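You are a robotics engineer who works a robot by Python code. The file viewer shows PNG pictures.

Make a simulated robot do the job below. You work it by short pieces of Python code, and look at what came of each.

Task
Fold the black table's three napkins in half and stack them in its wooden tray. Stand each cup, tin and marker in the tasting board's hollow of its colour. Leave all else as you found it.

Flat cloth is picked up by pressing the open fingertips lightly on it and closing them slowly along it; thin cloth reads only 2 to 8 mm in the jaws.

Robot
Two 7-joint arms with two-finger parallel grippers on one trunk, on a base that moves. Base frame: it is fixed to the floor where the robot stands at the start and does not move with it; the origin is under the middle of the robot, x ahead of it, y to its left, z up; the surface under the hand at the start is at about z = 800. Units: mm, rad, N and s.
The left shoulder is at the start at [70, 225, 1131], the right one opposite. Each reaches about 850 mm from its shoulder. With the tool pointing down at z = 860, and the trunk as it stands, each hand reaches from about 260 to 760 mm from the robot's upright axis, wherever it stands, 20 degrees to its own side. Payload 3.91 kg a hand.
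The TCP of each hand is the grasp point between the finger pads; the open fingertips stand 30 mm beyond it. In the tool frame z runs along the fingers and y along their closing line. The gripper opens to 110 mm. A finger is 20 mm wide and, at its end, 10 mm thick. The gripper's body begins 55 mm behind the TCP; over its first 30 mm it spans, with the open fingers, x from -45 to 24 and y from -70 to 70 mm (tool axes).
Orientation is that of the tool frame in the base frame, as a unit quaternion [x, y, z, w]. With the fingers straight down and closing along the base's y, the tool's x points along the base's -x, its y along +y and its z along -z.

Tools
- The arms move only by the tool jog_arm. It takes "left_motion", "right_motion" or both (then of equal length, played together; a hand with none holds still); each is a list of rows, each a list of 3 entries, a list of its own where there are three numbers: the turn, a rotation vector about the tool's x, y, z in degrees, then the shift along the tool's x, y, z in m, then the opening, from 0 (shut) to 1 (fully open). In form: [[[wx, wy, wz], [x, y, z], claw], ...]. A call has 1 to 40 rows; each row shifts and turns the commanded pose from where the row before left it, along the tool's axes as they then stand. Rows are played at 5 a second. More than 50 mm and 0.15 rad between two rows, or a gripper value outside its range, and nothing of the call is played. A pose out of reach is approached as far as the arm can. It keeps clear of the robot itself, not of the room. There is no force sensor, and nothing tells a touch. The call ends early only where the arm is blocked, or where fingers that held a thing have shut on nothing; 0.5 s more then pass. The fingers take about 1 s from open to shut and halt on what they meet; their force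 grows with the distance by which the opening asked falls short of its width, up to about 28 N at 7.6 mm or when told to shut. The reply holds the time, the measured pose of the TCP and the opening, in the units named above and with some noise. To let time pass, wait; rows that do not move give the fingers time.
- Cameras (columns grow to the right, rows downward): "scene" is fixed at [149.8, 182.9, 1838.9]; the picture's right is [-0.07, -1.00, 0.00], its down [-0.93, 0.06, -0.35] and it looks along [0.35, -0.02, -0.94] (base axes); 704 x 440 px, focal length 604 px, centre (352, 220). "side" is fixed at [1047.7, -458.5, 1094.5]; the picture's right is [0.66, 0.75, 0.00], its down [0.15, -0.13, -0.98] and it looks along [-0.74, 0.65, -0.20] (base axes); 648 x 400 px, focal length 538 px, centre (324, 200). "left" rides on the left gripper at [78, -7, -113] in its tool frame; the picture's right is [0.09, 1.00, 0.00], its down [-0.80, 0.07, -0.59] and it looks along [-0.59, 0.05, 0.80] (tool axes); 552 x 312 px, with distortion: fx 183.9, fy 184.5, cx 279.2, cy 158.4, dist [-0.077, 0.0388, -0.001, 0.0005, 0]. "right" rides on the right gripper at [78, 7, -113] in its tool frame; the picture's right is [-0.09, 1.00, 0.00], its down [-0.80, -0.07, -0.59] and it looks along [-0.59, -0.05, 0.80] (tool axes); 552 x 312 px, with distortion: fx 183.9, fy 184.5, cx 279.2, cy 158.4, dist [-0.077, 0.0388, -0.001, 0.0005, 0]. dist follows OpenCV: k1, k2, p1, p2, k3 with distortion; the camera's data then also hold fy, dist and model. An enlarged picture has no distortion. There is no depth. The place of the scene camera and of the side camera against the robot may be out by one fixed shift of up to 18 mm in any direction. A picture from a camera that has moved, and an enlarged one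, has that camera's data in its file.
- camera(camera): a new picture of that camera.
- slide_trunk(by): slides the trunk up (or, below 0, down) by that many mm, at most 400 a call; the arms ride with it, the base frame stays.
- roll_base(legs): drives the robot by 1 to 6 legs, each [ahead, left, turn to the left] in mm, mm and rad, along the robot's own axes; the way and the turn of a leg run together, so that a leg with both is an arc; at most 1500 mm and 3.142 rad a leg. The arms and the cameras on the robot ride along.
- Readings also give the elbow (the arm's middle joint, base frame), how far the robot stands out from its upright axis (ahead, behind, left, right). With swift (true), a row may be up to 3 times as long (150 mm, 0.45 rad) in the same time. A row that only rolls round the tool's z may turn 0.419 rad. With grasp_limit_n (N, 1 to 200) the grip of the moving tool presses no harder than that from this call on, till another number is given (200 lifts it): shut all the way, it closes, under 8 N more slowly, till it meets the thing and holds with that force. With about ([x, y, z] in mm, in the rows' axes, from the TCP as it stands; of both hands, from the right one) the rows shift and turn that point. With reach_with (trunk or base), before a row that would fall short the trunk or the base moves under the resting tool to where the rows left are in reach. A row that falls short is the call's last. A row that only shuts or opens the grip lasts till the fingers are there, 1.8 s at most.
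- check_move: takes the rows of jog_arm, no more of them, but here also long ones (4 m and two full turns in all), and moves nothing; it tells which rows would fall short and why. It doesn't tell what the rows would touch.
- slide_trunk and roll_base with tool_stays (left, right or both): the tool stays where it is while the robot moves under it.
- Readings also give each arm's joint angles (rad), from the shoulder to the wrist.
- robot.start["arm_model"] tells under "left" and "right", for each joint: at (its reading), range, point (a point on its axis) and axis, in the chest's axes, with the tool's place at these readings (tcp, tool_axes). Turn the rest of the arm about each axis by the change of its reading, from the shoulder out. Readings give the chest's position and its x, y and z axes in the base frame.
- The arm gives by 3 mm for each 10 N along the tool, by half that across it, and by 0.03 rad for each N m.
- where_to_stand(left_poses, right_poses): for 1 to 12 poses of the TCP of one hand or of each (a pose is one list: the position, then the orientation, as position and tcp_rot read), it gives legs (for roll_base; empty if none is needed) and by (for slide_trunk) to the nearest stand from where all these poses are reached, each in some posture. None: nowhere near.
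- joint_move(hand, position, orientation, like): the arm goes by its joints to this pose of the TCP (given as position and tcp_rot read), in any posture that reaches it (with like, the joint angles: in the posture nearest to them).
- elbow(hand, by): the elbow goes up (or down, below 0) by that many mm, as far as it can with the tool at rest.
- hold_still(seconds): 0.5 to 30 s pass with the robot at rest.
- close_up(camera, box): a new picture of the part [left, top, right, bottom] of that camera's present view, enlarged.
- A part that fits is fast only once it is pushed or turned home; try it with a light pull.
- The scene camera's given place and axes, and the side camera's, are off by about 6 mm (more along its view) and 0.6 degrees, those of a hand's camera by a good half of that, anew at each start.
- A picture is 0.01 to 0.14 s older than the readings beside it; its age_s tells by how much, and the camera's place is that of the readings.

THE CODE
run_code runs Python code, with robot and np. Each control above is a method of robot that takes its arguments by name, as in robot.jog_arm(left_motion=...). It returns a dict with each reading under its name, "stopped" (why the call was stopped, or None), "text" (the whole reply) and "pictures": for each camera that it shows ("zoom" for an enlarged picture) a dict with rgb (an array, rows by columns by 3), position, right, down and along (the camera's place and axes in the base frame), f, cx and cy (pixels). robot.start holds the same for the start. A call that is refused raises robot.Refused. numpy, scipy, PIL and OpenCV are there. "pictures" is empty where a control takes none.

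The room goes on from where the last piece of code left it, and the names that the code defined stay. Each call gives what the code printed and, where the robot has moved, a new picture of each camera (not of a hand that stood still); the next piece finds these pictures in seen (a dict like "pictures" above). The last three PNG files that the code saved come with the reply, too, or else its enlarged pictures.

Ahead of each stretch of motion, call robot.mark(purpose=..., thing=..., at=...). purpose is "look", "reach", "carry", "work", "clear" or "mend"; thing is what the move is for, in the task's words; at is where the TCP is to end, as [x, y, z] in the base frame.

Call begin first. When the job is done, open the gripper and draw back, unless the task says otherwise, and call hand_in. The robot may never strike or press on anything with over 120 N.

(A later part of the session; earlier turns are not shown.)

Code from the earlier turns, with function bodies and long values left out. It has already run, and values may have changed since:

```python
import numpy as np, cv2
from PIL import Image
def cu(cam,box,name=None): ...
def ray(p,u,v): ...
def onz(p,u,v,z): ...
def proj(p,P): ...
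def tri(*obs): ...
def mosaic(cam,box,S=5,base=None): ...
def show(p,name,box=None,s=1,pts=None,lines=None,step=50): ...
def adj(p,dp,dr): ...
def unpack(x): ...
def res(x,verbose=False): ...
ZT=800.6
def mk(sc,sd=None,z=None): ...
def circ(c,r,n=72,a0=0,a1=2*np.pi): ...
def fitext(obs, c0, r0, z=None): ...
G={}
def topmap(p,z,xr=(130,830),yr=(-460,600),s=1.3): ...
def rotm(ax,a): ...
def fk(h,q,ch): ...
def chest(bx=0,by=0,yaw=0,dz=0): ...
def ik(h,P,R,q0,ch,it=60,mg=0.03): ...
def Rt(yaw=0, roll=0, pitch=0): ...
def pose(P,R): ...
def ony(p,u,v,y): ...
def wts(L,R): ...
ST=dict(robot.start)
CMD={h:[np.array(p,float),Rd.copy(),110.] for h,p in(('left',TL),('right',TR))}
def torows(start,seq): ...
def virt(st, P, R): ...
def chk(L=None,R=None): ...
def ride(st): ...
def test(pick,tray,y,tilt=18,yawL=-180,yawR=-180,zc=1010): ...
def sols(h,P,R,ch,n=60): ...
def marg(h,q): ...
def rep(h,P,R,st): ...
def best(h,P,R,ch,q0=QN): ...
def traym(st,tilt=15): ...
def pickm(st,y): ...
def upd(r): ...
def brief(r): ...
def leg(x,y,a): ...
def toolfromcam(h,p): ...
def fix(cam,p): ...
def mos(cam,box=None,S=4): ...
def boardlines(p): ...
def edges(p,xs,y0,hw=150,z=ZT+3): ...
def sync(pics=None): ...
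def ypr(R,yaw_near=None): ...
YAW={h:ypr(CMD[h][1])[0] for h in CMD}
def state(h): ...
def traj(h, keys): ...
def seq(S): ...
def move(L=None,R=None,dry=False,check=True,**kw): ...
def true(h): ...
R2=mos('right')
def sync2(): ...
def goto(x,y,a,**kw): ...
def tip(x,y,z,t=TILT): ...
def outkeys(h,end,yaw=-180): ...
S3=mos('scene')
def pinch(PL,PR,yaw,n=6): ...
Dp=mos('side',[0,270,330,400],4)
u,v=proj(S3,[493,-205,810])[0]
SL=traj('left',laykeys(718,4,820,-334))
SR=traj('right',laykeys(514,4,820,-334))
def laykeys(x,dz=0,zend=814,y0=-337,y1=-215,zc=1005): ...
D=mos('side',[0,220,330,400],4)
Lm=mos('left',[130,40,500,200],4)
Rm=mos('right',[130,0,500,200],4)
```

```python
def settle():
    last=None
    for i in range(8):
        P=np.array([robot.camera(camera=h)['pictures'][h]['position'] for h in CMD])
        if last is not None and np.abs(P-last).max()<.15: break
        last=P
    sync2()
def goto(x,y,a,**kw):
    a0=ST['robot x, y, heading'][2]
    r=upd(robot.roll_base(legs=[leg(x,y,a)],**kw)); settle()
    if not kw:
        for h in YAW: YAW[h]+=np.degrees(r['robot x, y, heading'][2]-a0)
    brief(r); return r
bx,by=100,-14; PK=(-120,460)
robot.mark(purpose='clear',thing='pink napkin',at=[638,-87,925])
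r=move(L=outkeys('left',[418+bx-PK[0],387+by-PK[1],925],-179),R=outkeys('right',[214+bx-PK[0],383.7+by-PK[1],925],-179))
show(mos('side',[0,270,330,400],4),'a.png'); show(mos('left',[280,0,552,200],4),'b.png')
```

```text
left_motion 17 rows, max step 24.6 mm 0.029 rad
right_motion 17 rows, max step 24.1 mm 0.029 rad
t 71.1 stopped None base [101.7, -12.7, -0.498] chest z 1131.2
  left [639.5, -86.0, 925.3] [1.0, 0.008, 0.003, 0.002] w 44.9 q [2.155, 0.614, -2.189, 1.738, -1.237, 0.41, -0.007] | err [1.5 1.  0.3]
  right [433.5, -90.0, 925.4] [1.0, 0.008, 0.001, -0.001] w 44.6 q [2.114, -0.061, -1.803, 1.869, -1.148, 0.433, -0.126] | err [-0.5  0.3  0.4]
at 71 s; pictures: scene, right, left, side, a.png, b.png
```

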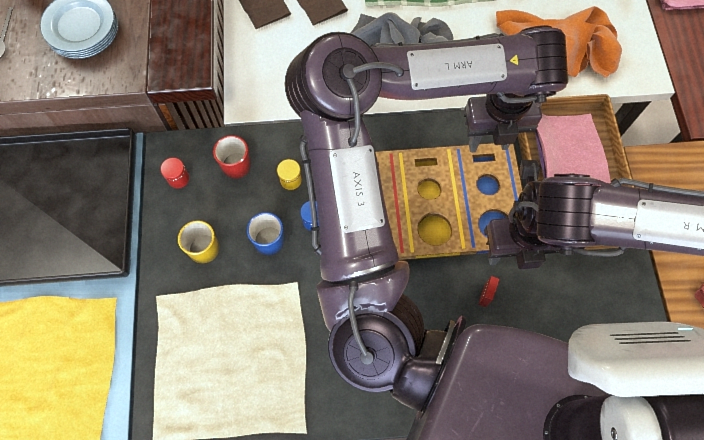

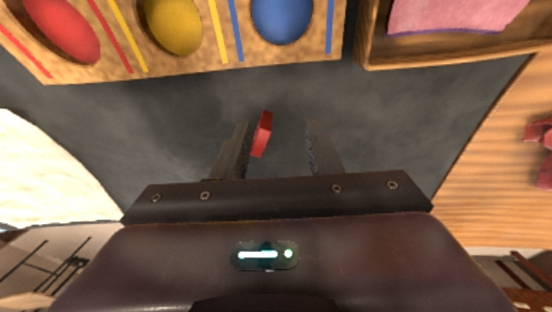

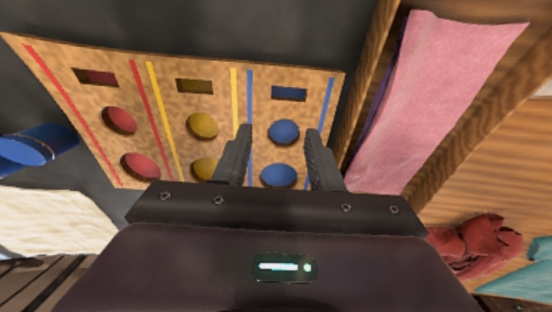

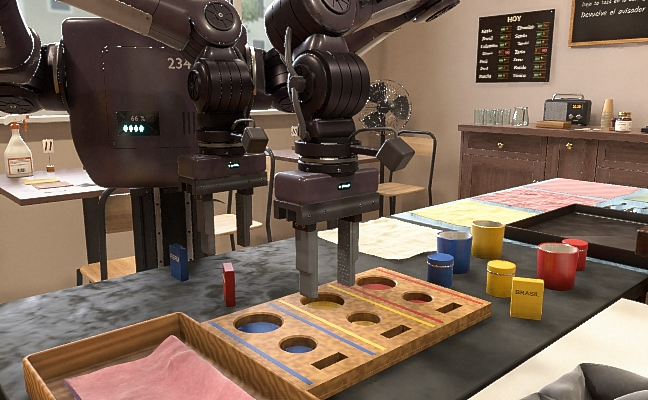

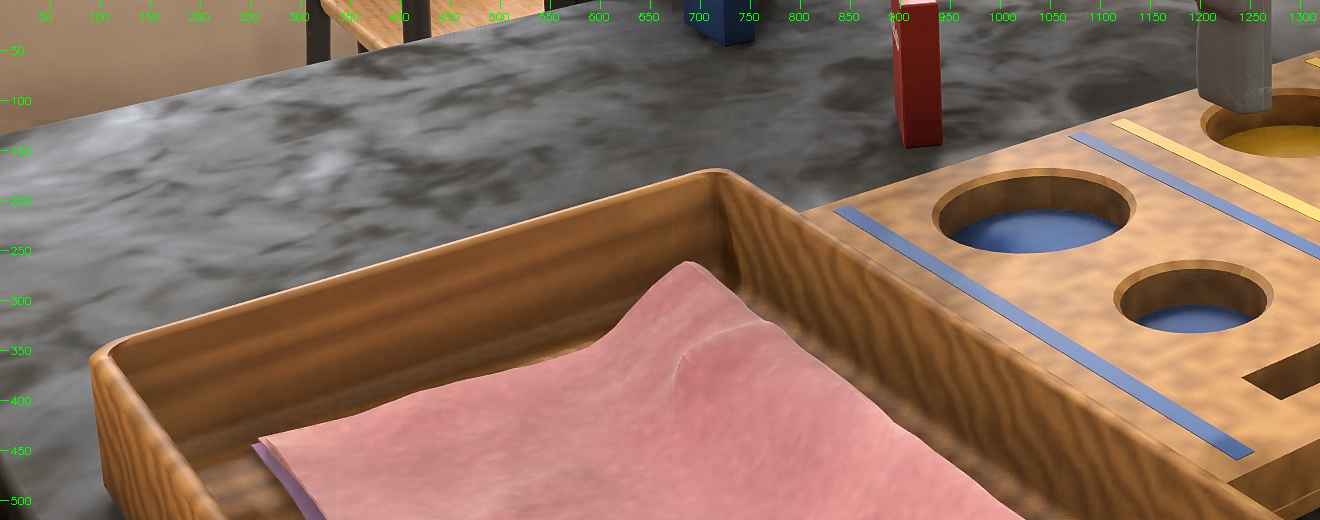

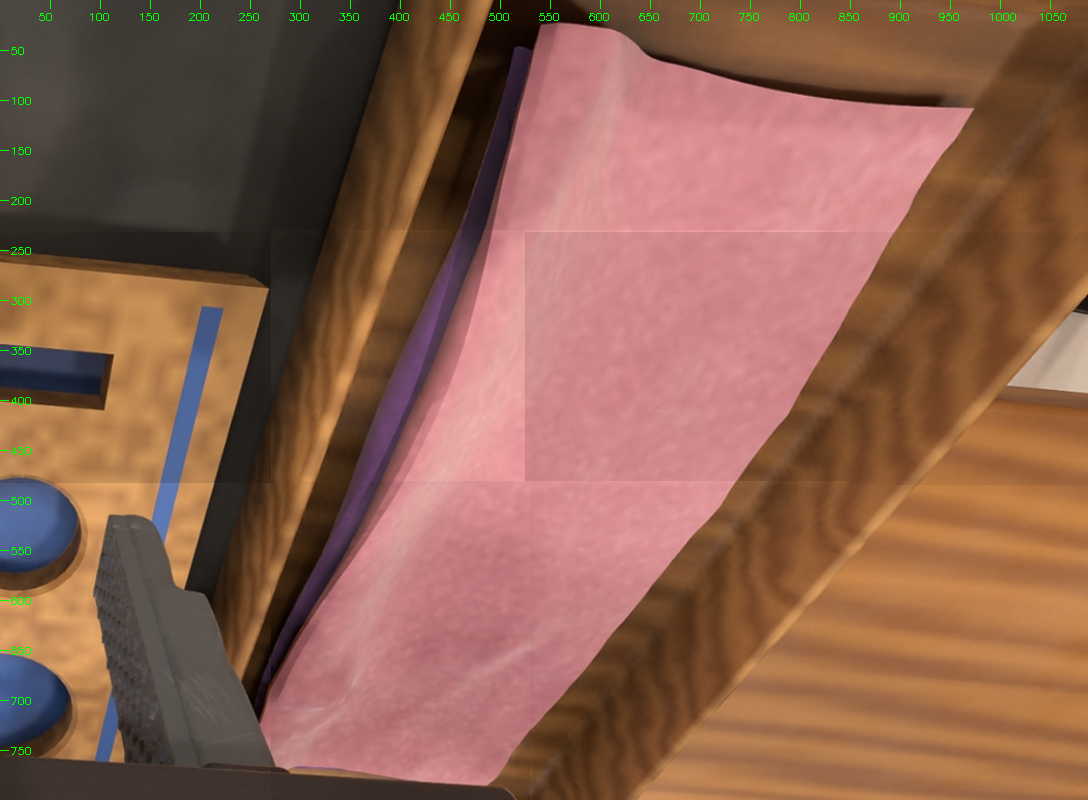

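```python
S4=mos('scene'); print(edges(S4,[205,214,225,405,418,428],384))
Image.fromarray(topmap(S4,ZT+3,xr=(150,500),yr=(220,560),s=2)).save('c.png')
robot.mark(purpose='reach',thing='cream napkin',at=[418,387,830])
ST['robot x, y, heading']=[100.,-14.,-.5]
r=goto(-120,460,-.5)
print(state('left'),state('right'))
S4=mos('scene')
Image.fromarray(topmap(S4,812,xr=(440,800),yr=(-400,-130),s=2.5)).save('b.png')
```

```text
[[205.   259.5  507.5  383.5  248.  ]
 [214.   260.   507.5  383.75 247.5 ]
 [225.   260.   507.5  383.75 247.5 ]
 [405.   261.5  509.5  385.5  248.  ]
 [418.   262.5  511.5  387.   249.  ]
 [428.   263.5  513.   388.25 249.5 ]]
t 74.2 stopped None base [-112.7, 456.8, -0.504] chest z 1131.2
  left [422.1, 382.6, 924.3] [1.0, 0.006, 0.0, -0.001] w 44.9 q [2.152, 0.607, -2.189, 1.73, -1.239, 0.417, -0.009] | err [ 1.02 -0.01  0.22]
  right [216.2, 379.8, 924.9] [1.0, 0.007, 0.0, -0.002] w 44.6 q [2.114, -0.059, -1.803, 1.869, -1.148, 0.435, -0.127] | err [-1.09  0.19  0.57]
[ 421.08  382.61  924.08 -179.27    0.01   -0.06   45.  ] [ 217.29  379.61  924.33 -179.25    0.11   -0.01   45.  ]
at 74 s; pictures: scene, right, left, side, c.png, b.png
```

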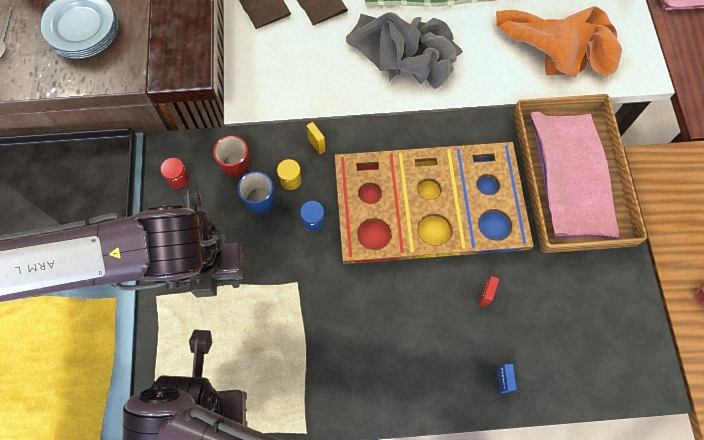

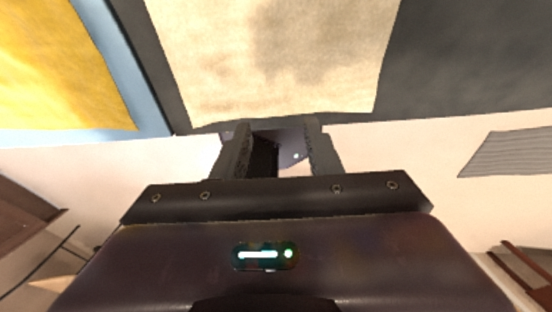

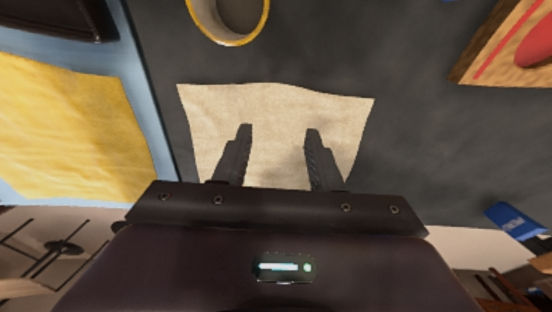

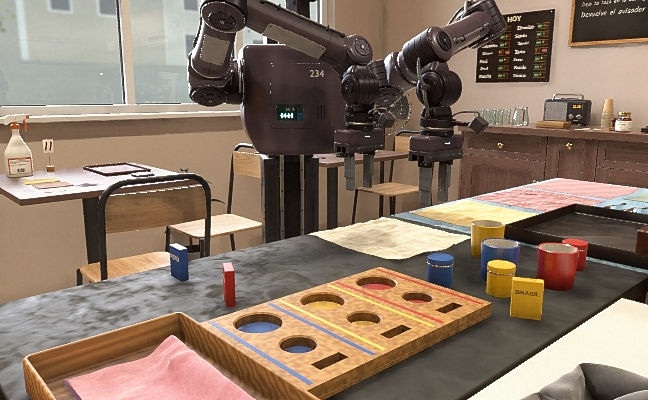

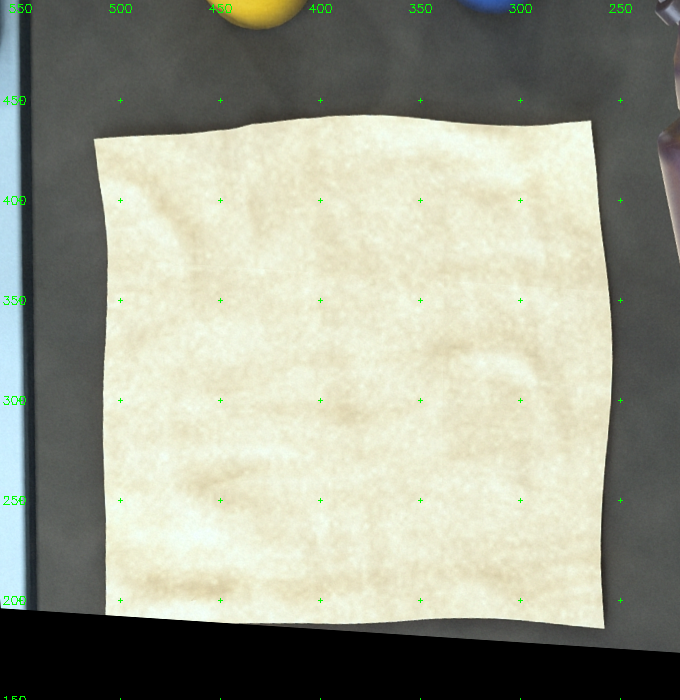

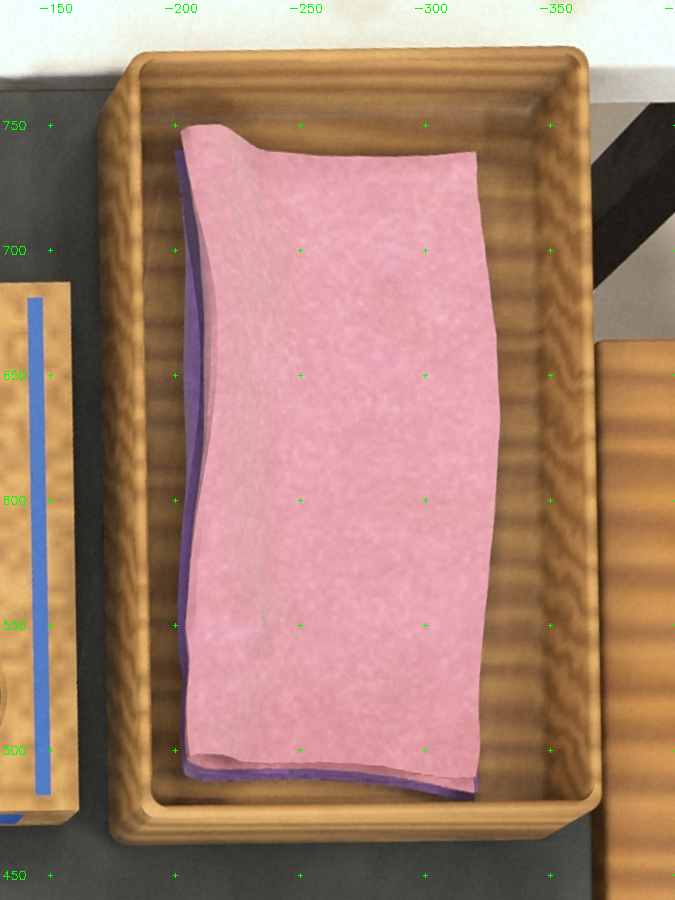

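```python
D4=mos('side')
show(S4,'a.png',(100,120,1700,800),lines=boardlines(S4))
show(D4,'b.png',(1400,60,2400,560),s=1.5,lines=boardlines(D4))
show(S4,'c.png',(1380,740,1660,1300),s=1.5,lines=boardlines(S4))
```

```text
at 74 s; pictures: a.png, b.png, c.png
```

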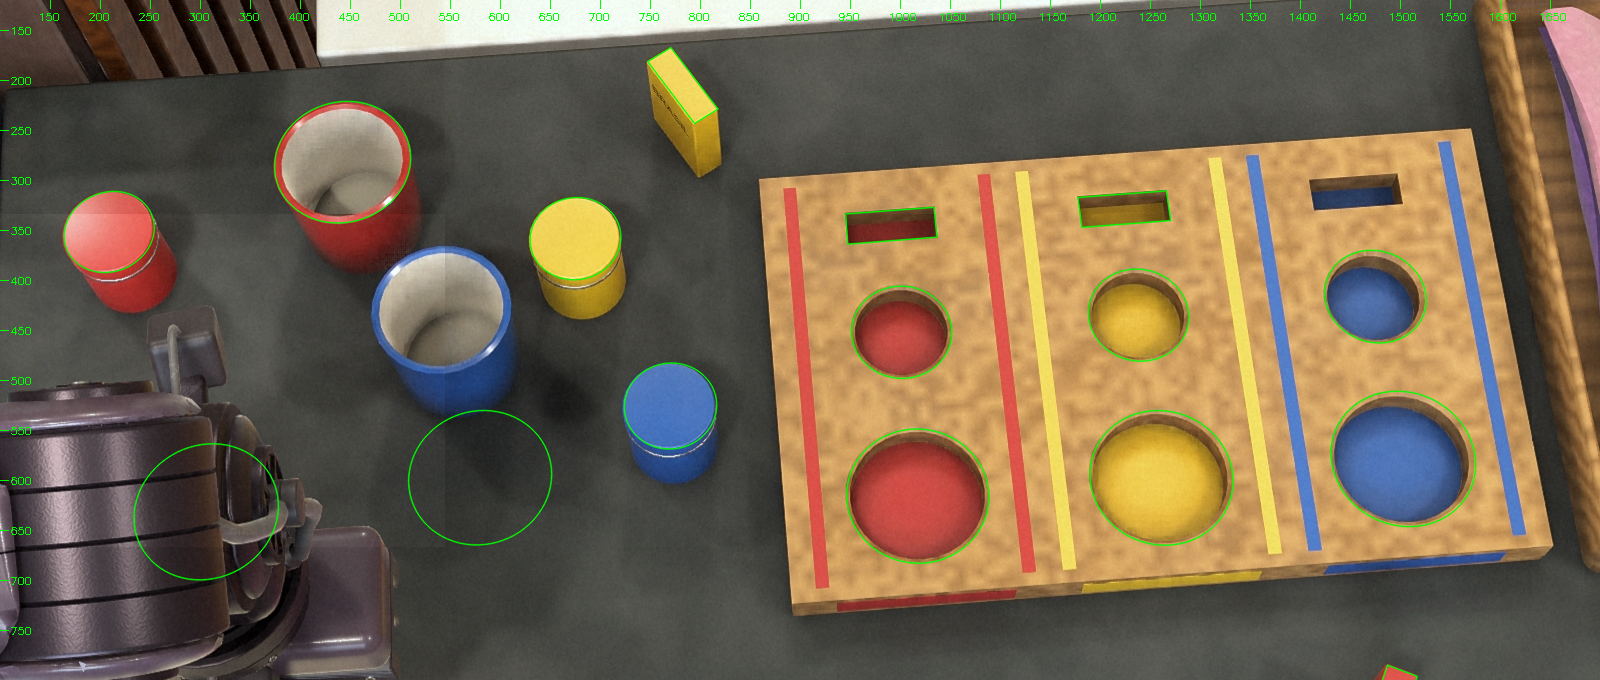

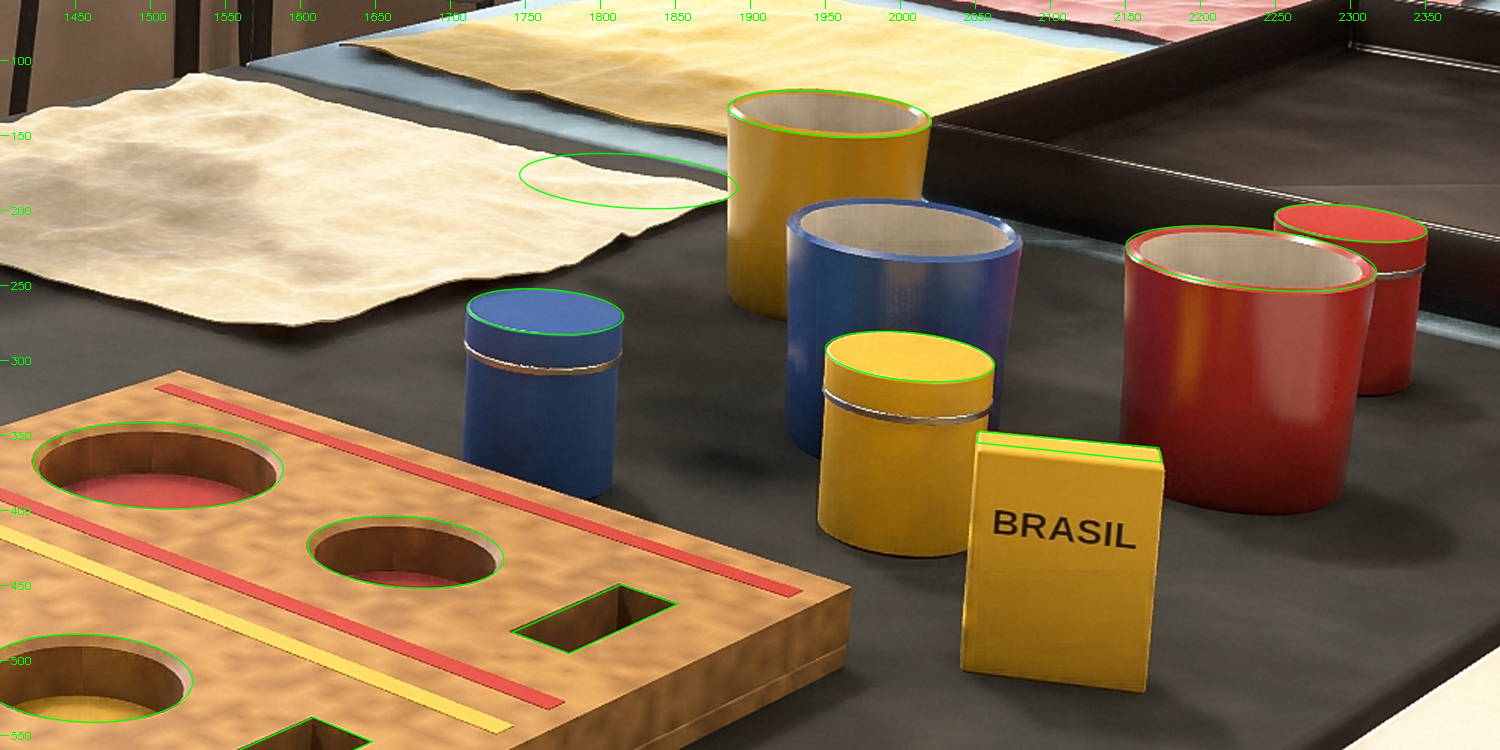

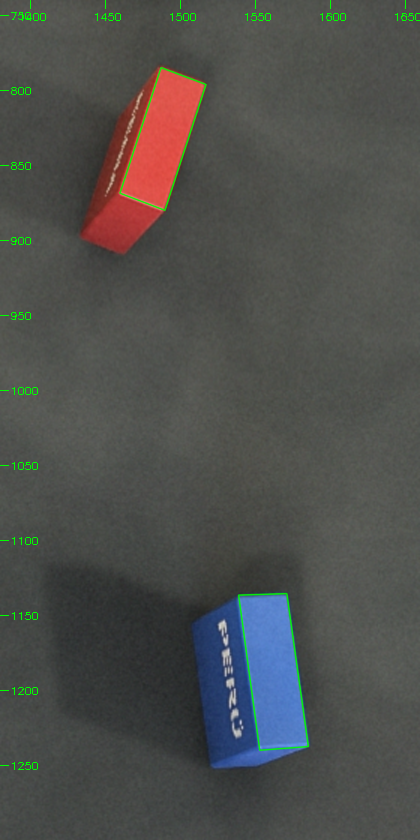

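```python
G['bcup']=fitext([(S4,472,612,366,492),(D4,1924,2081,191,235)],[600,330,862],30); print(G['bcup'])
robot.mark(purpose='reach',thing='cream napkin',at=[418,387,830])
r=pinch([418,387],[214,383.7],-179.1)
print(true('left'),true('right'))
Image.fromarray(topmap(mos('scene'),ZT+3,xr=(150,500),yr=(220,560),s=2)).save('c.png')
```

```text
(array([602.28, 328.32, 861.93,  30.9 ]), np.float64(1.5))
left_motion 24 rows, max step 18.8 mm 0.001 rad
right_motion 24 rows, max step 18.9 mm 0.001 rad
t 85.7 stopped None base [-112.9, 457.2, -0.504] chest z 1130.6
  left [418.1, 389.7, 831.3] [1.0, 0.007, 0.003, 0.002] w 0.0 q [1.932, 0.628, -2.19, 1.716, -1.131, 0.222, -0.007] | err [0.1 2.7 1.9]
  right [212.5, 386.7, 831.4] [1.0, 0.007, 0.002, -0.001] w 2.0 q [1.934, -0.152, -1.962, 1.826, -1.051, 0.234, -0.12] | err [-1.5  3.   2. ]
(array([417.17, 389.63, 831.32]), array([-179.2 ,   -0.29,    0.24])) (array([213.46, 386.55, 830.92]), array([-179.15,   -0.05,    0.13]))
at 86 s; pictures: scene, right, left, side, c.png
```

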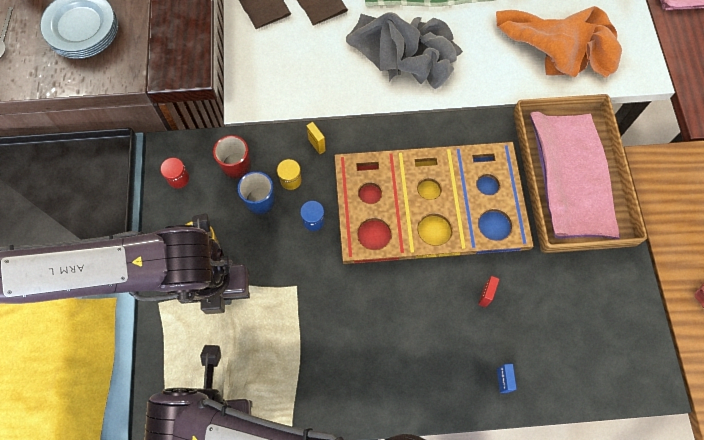

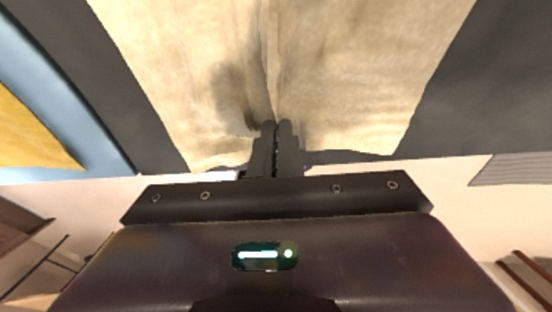

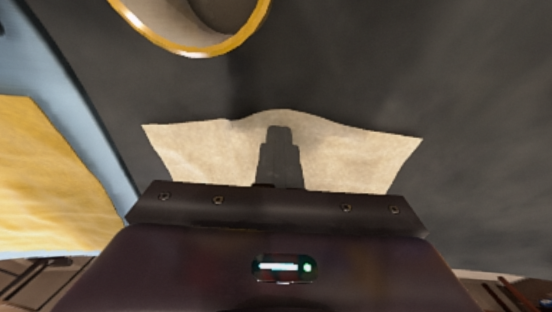

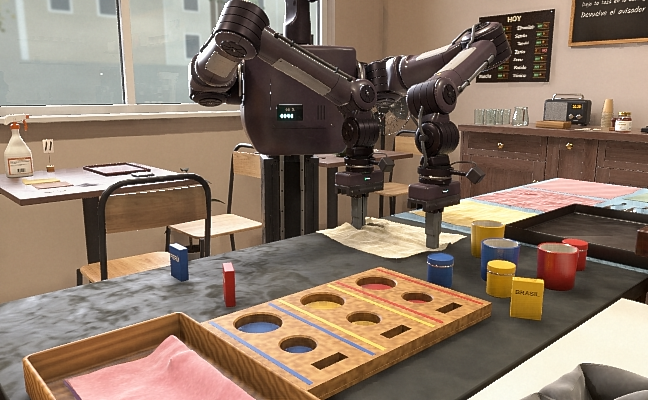

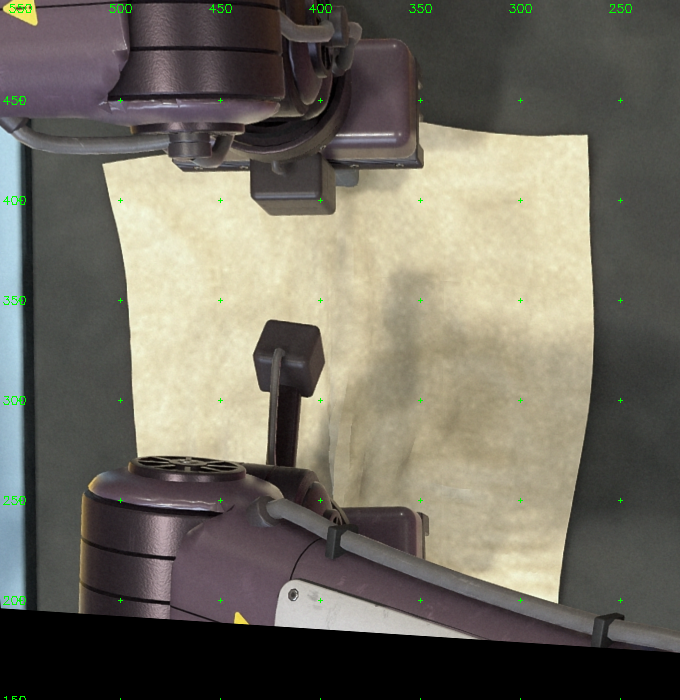

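```python
Lm=mos('left',[120,70,440,200],4); show(Lm,'a.png')
show(mos('side',[300,190,490,280],6),'b.png')
print(onz(Lm,85,218,803),onz(Lm,1210,275,803))
print(edges(mos('scene'),[360,380,390],384))
```

```text
[417.85 503.87 803.  ] [428.03 263.74 803.  ]
[[360.  264.  497.  380.5 233. ]
 [380.  265.5 500.5 383.  235. ]
 [390.  265.5 502.5 384.  237. ]]
at 86 s; pictures: a.png, b.png
```

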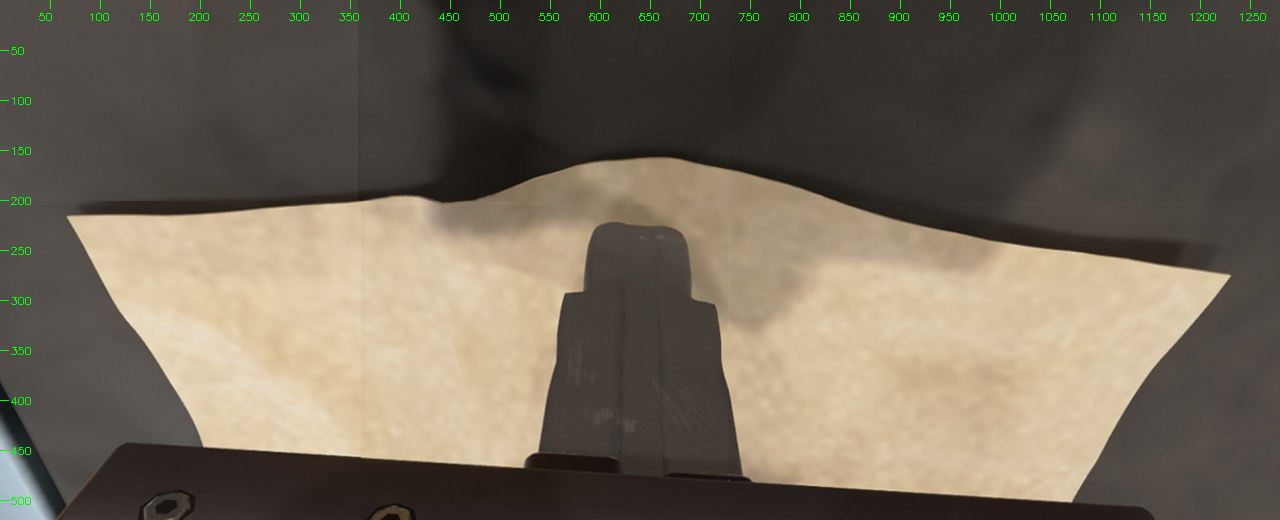

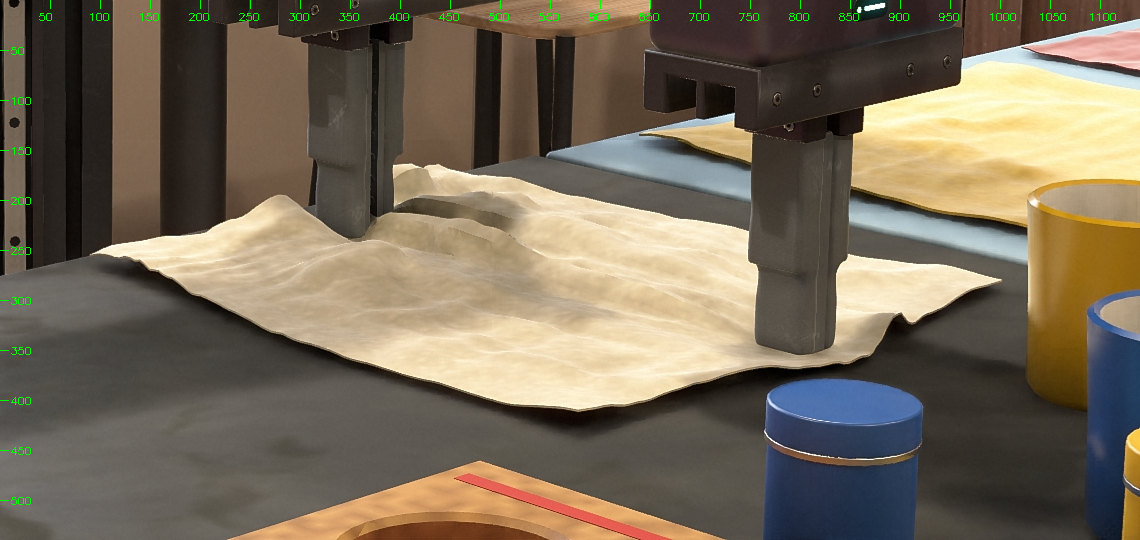

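```python
for h in CMD: CMD[h][0][:2]=true(h)[0][:2]
robot.mark(purpose='mend',thing='cream napkin',at=[416,386.5,830])
r=move(L=[(3,dict(z=841)),(4,dict(x=415.5,y=386.5,z=844,w=60)),(2,dict(z=840)),(3,dict(z=828.5)),(1,{}),(14,dict(w=0)),(2,{})])
print(true('left'),true('right'))
Lm=mos('left',[120,70,440,200],4); show(Lm,'a.png')
show(mos('side',[300,190,490,280],6),'b.png')
```

```text
left_motion 29 rows, max step 5.3 mm 0.000 rad
t 97.8 stopped None base [-112.9, 457.2, -0.504] chest z 1130.6
  left [416.7, 386.1, 831.3] [1.0, 0.009, 0.003, 0.001] w 2.1 q [1.922, 0.62, -2.176, 1.709, -1.141, 0.22, 0.002] | err [ 1.2 -0.4  2.8]
  right [212.5, 386.7, 831.4] [1.0, 0.008, 0.002, -0.001] w 2.0 q [1.934, -0.15, -1.962, 1.826, -1.051, 0.234, -0.12] | err [-0.96  0.15  2.  ]
(array([415.71, 386.14, 831.3 ]), array([-178.99,   -0.19,    0.24])) (array([213.33, 386.61, 830.84]), array([-179.14,   -0.06,    0.12]))
at 98 s; pictures: scene, left, side, a.png, b.png
```

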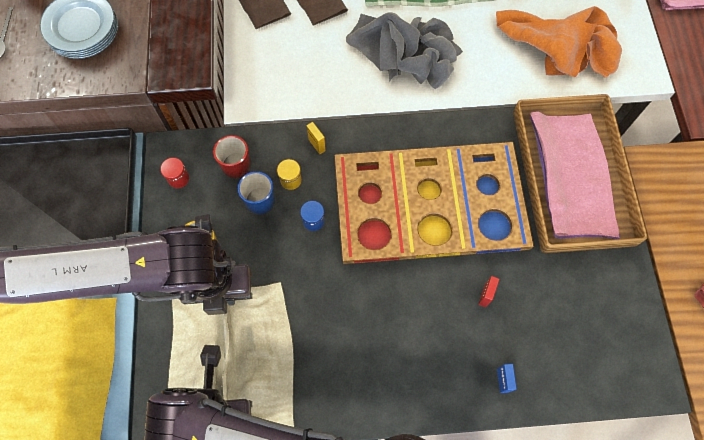

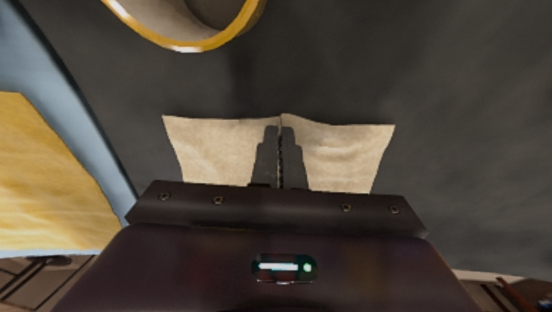

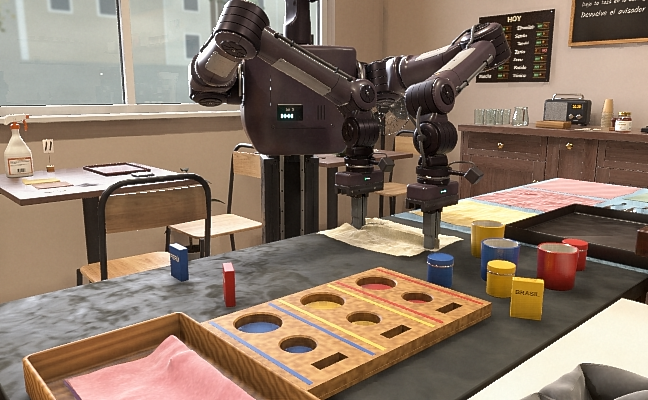

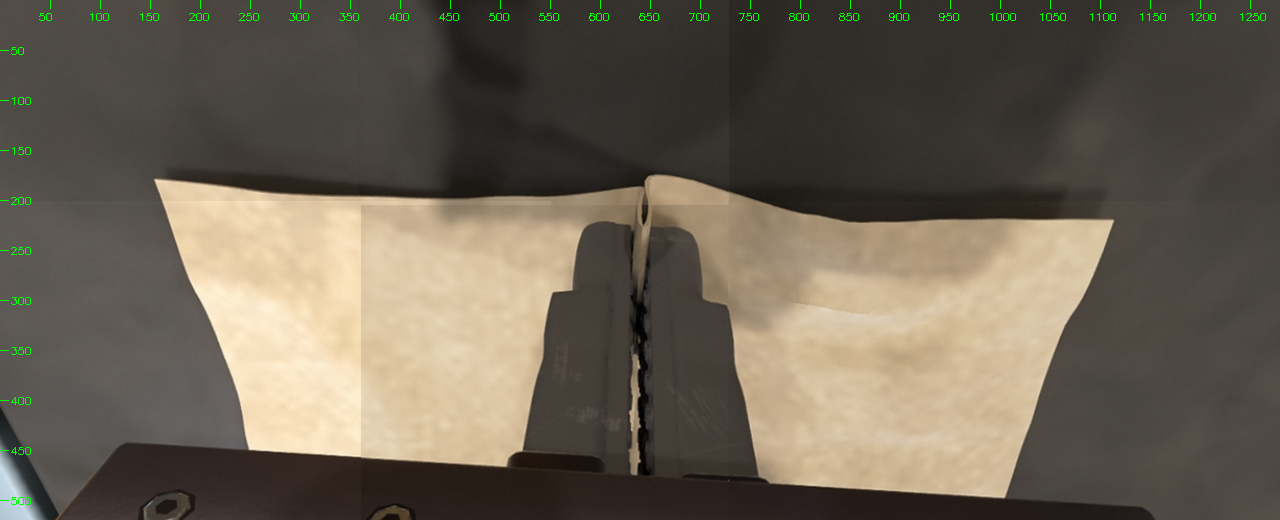

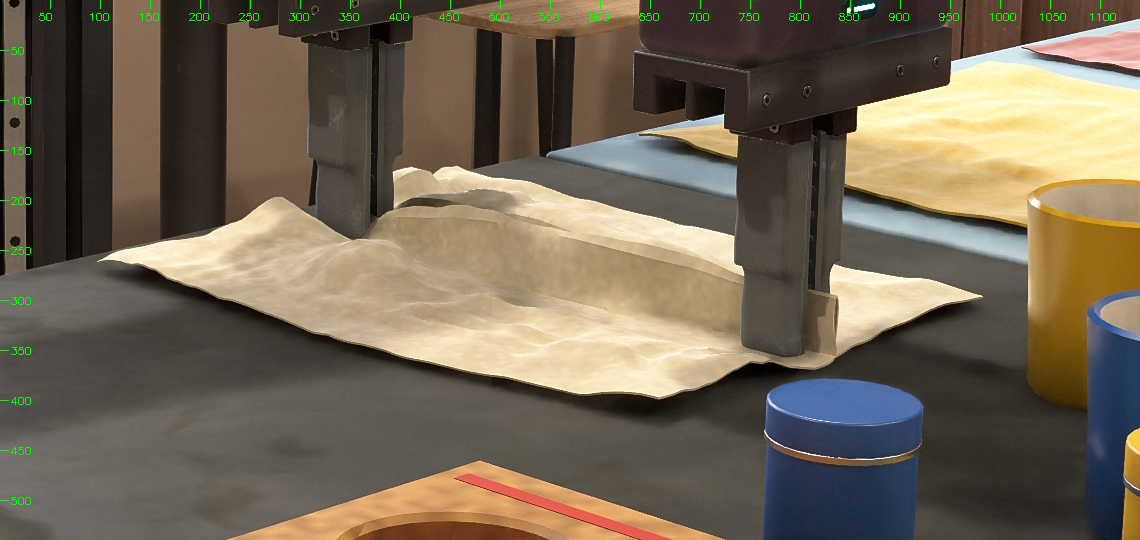

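```python
robot.mark(purpose='work',thing='cream napkin',at=[416,386,1025])
r=move(L=[(3,dict(z=843)),(8,dict(z=952)),(5,dict(z=1023))],R=[(3,dict(z=846)),(8,dict(z=958)),(5,dict(z=1029))])
print(true('left'),true('right'))
D=mos('side',[300,90,500,260],6); show(D,'a.png')
show(mos('left',[180,40,380,160],4),'b.png'); show(mos('right',[180,0,380,160],4),'c.png')
```

```text
left_motion 16 rows, max step 18.7 mm 0.000 rad
right_motion 16 rows, max step 18.7 mm 0.000 rad
t 102.2 stopped None base [-112.9, 457.2, -0.504] chest z 1130.9
  left [415.4, 384.2, 1024.3] [1.0, 0.008, 0.001, 0.001] w 2.1 q [2.417, 0.538, -2.253, 1.703, -1.302, 0.665, -0.042] | err [-0.1 -2.3  1.3]
  right [212.0, 385.2, 1029.3] [1.0, 0.008, 0.001, 0.0] w 2.0 q [2.347, -0.01, -1.689, 1.824, -1.215, 0.709, -0.169] | err [-1.46 -1.35  0.3 ]
(array([ 414.48,  384.23, 1024.3 ]), array([-179.05,   -0.24,    0.03])) (array([ 212.9 ,  385.13, 1028.55]), array([-179.15,   -0.16,    0.1 ]))
at 102 s; pictures: scene, right, left, side, a.png, b.png, c.png
```

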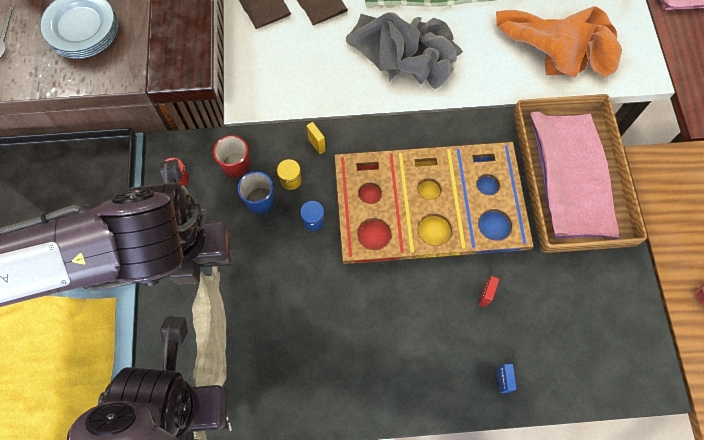

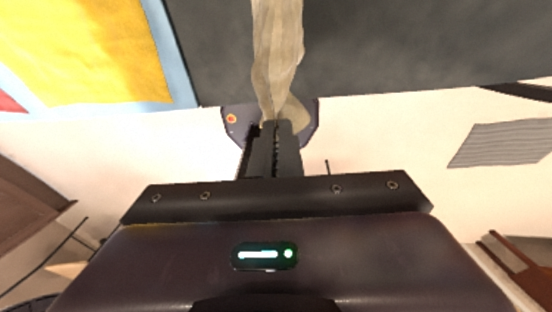

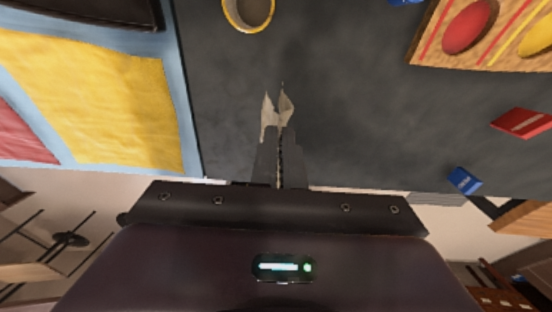

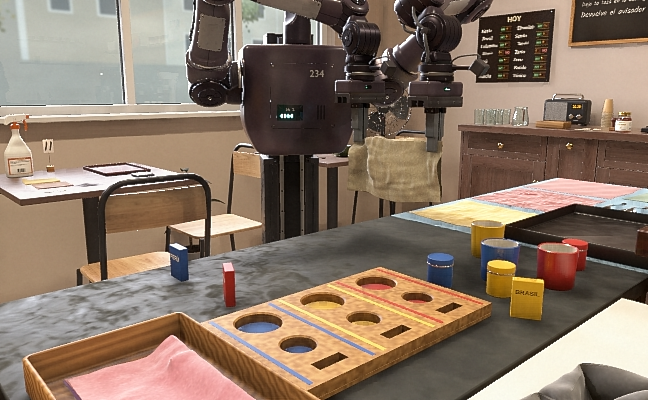

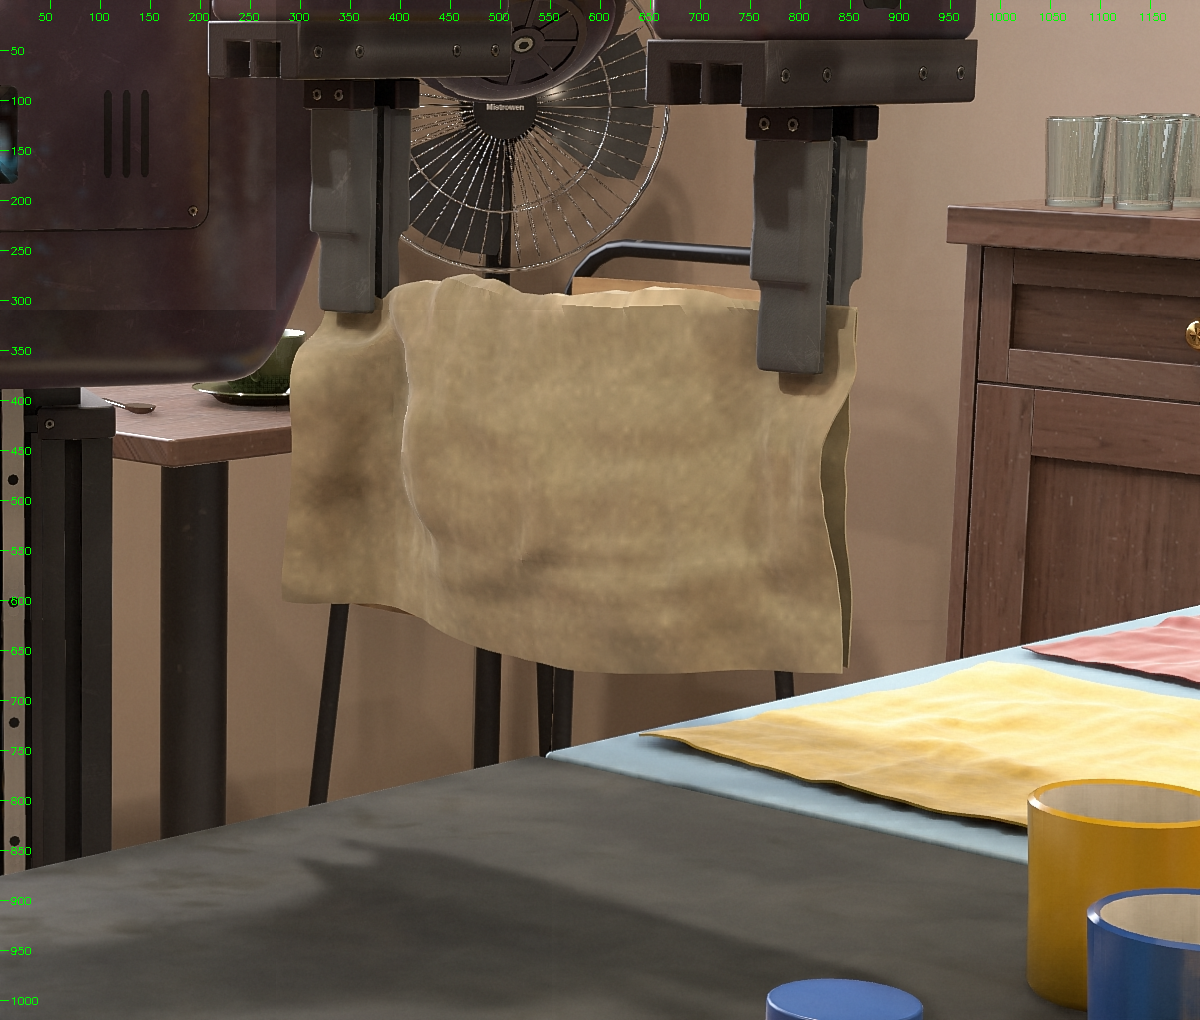

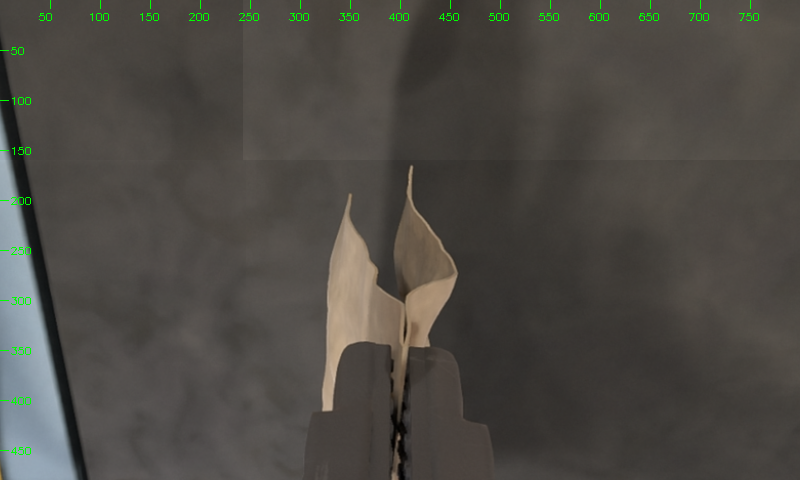

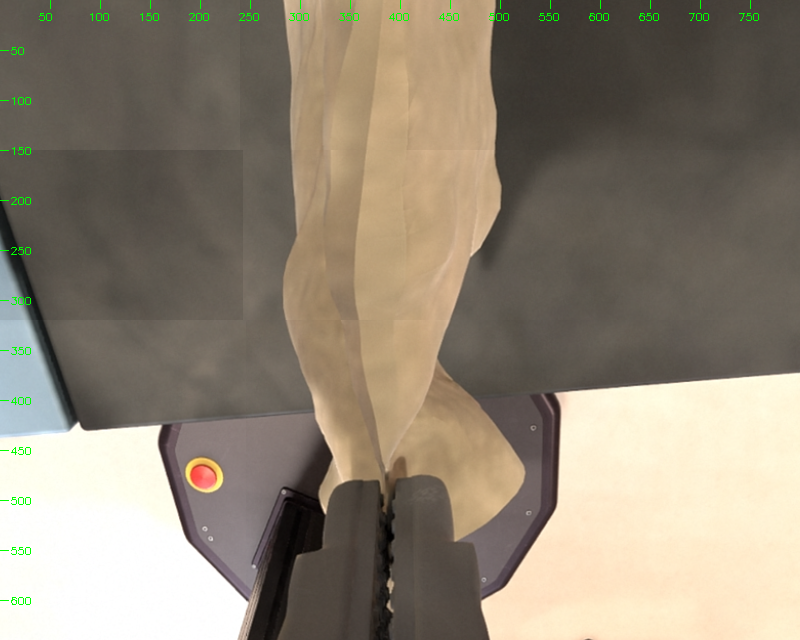

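```python
Lm=mos('left',[180,40,380,160],4)
print('far hems',tri((D,843,672),(Lm,411,166)),tri((D,849,667),(Lm,350,194)),'near hem',ony(D,282,598,380),'far apex',ony(D,856,307,384),'mid hem',ony(D,600,672,380),'mid apex',ony(D,560,295,384))
robot.mark(purpose='carry',thing='cream napkin',at=[718,-221,853])
ST['robot x, y, heading']=[-116.,459.,-.504]
r=goto(100,-15,-.502)
print(state('left'),state('right'))
```

```text
far hems (array([437.7, 381.7, 898.7]), [0.5, 0.5]) (array([426.7, 399.7, 896.3]), [0.5, 0.5]) near hem [177.63 380.   887.05] far apex [ 435.12  384.   1015.75] mid hem [337.51 380.   883.15] mid apex [ 310.81  384.   1011.26]
t 106.2 stopped None base [98.7, -14.1, -0.498] chest z 1130.9
  left [631.6, -85.4, 1023.9] [1.0, 0.009, 0.001, 0.001] w 2.1 q [2.416, 0.539, -2.255, 1.703, -1.3, 0.663, -0.044] | err [ 0.81 -0.04 -0.  ]
  right [427.7, -85.2, 1029.3] [1.0, 0.009, 0.001, 0.0] w 2.0 q [2.347, -0.01, -1.689, 1.824, -1.215, 0.709, -0.169] | err [-1.16  0.14  0.63]
[ 630.79  -85.36 1023.9  -178.93   -0.25    0.02    0.  ] [ 428.86  -85.34 1028.67 -179.02   -0.16    0.09    0.  ]
at 108 s; pictures: scene, right, left, side, 678_zoom.png, 679_zoom.png, 680_zoom.png
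```

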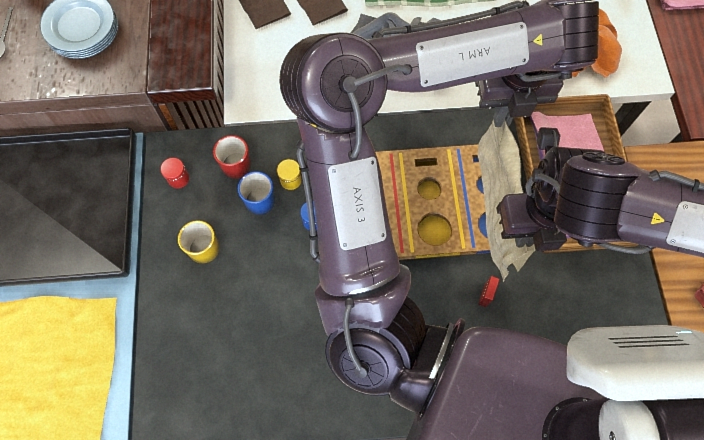

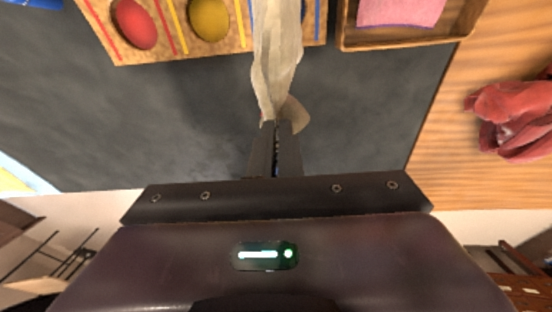

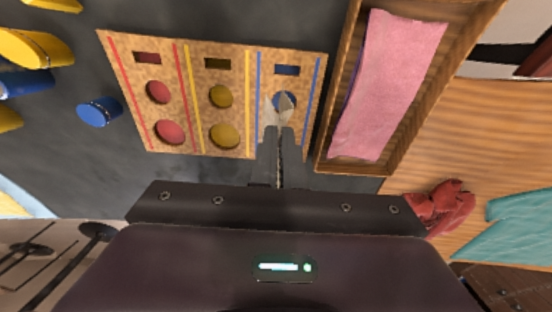

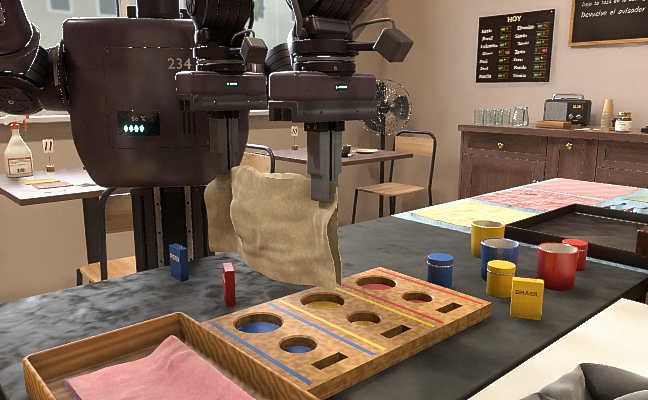

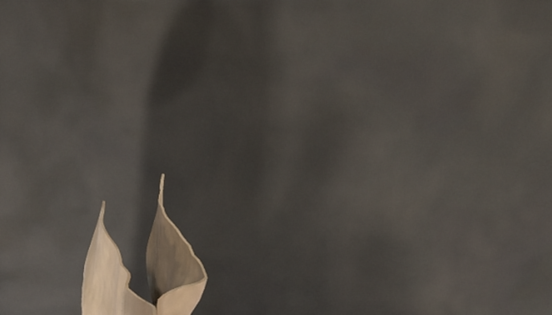

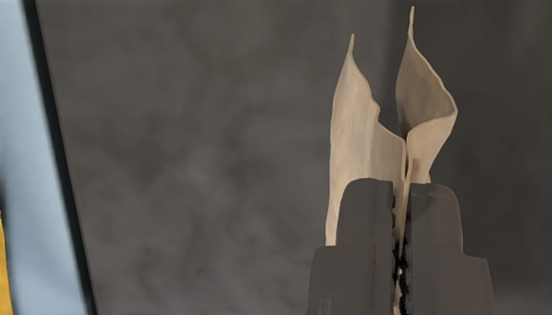

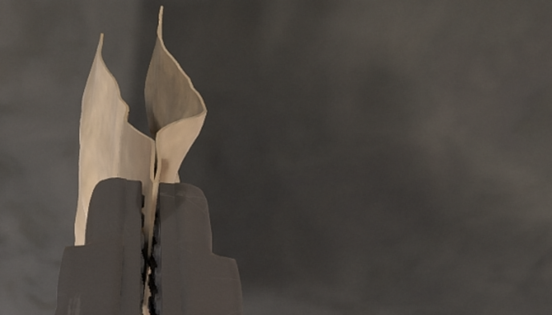

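```python
sync2(); y0=-336
KL=[(8,dict(p=[696,-285,998],roll=-6,yaw=-180)),(4,tip(719,y0+2,946)),(4,tip(719,y0,919)),(3,tip(719,y0+15,905)),(3,tip(719,y0+40,891)),(4,tip(719,-268,863)),(4,tip(719,-239,837)),(4,tip(719,-227,823))]
KR=[(8,dict(p=[494,-285,1010],roll=-6,yaw=-180)),(4,tip(517.5,y0+2,960)),(4,tip(517.5,y0,934)),(3,tip(517.5,y0+15,920)),(3,tip(517.5,y0+42,905)),(4,tip(517.5,-260,869)),(4,tip(517.5,-226,838)),(4,tip(517.5,-213,823))]
r=move(L=KL,R=KR)
print(true('left'),true('right'))
D=mos('side',[0,220,330,400],4); show(D,'a.png')
Lm=mos('left',[130,40,500,200],4);Rm=mos('right',[130,0,500,200],4); show(Lm,'b.png');show(Rm,'c.png')
```

```text
left_motion 34 rows, max step 36.1 mm 0.035 rad
right_motion 34 rows, max step 36.0 mm 0.035 rad
t 115.5 stopped None base [98.8, -14.2, -0.498] chest z 1131.0
  left [721.0, -218.6, 851.7] [0.995, -0.001, 0.001, 0.104] w 2.1 q [1.848, 0.276, -2.234, 1.117, -0.906, 0.517, -0.099] | err [ 2.    2.16 -0.64]
  right [516.4, -206.4, 852.9] [0.995, 0.002, -0.001, 0.104] w 2.0 q [2.028, -0.148, -2.152, 1.553, -1.134, 0.379, -0.44] | err [-1.1   0.36  0.56]
(array([ 720.05, -218.8 ,  851.61]), array([179.9 , -12.1 ,   0.09])) (array([ 517.58, -206.52,  852.29]), array([-179.87,  -12.03,   -0.1 ]))
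at 116 s; pictures: scene, right, left, side, a.png, b.png, c.png
```

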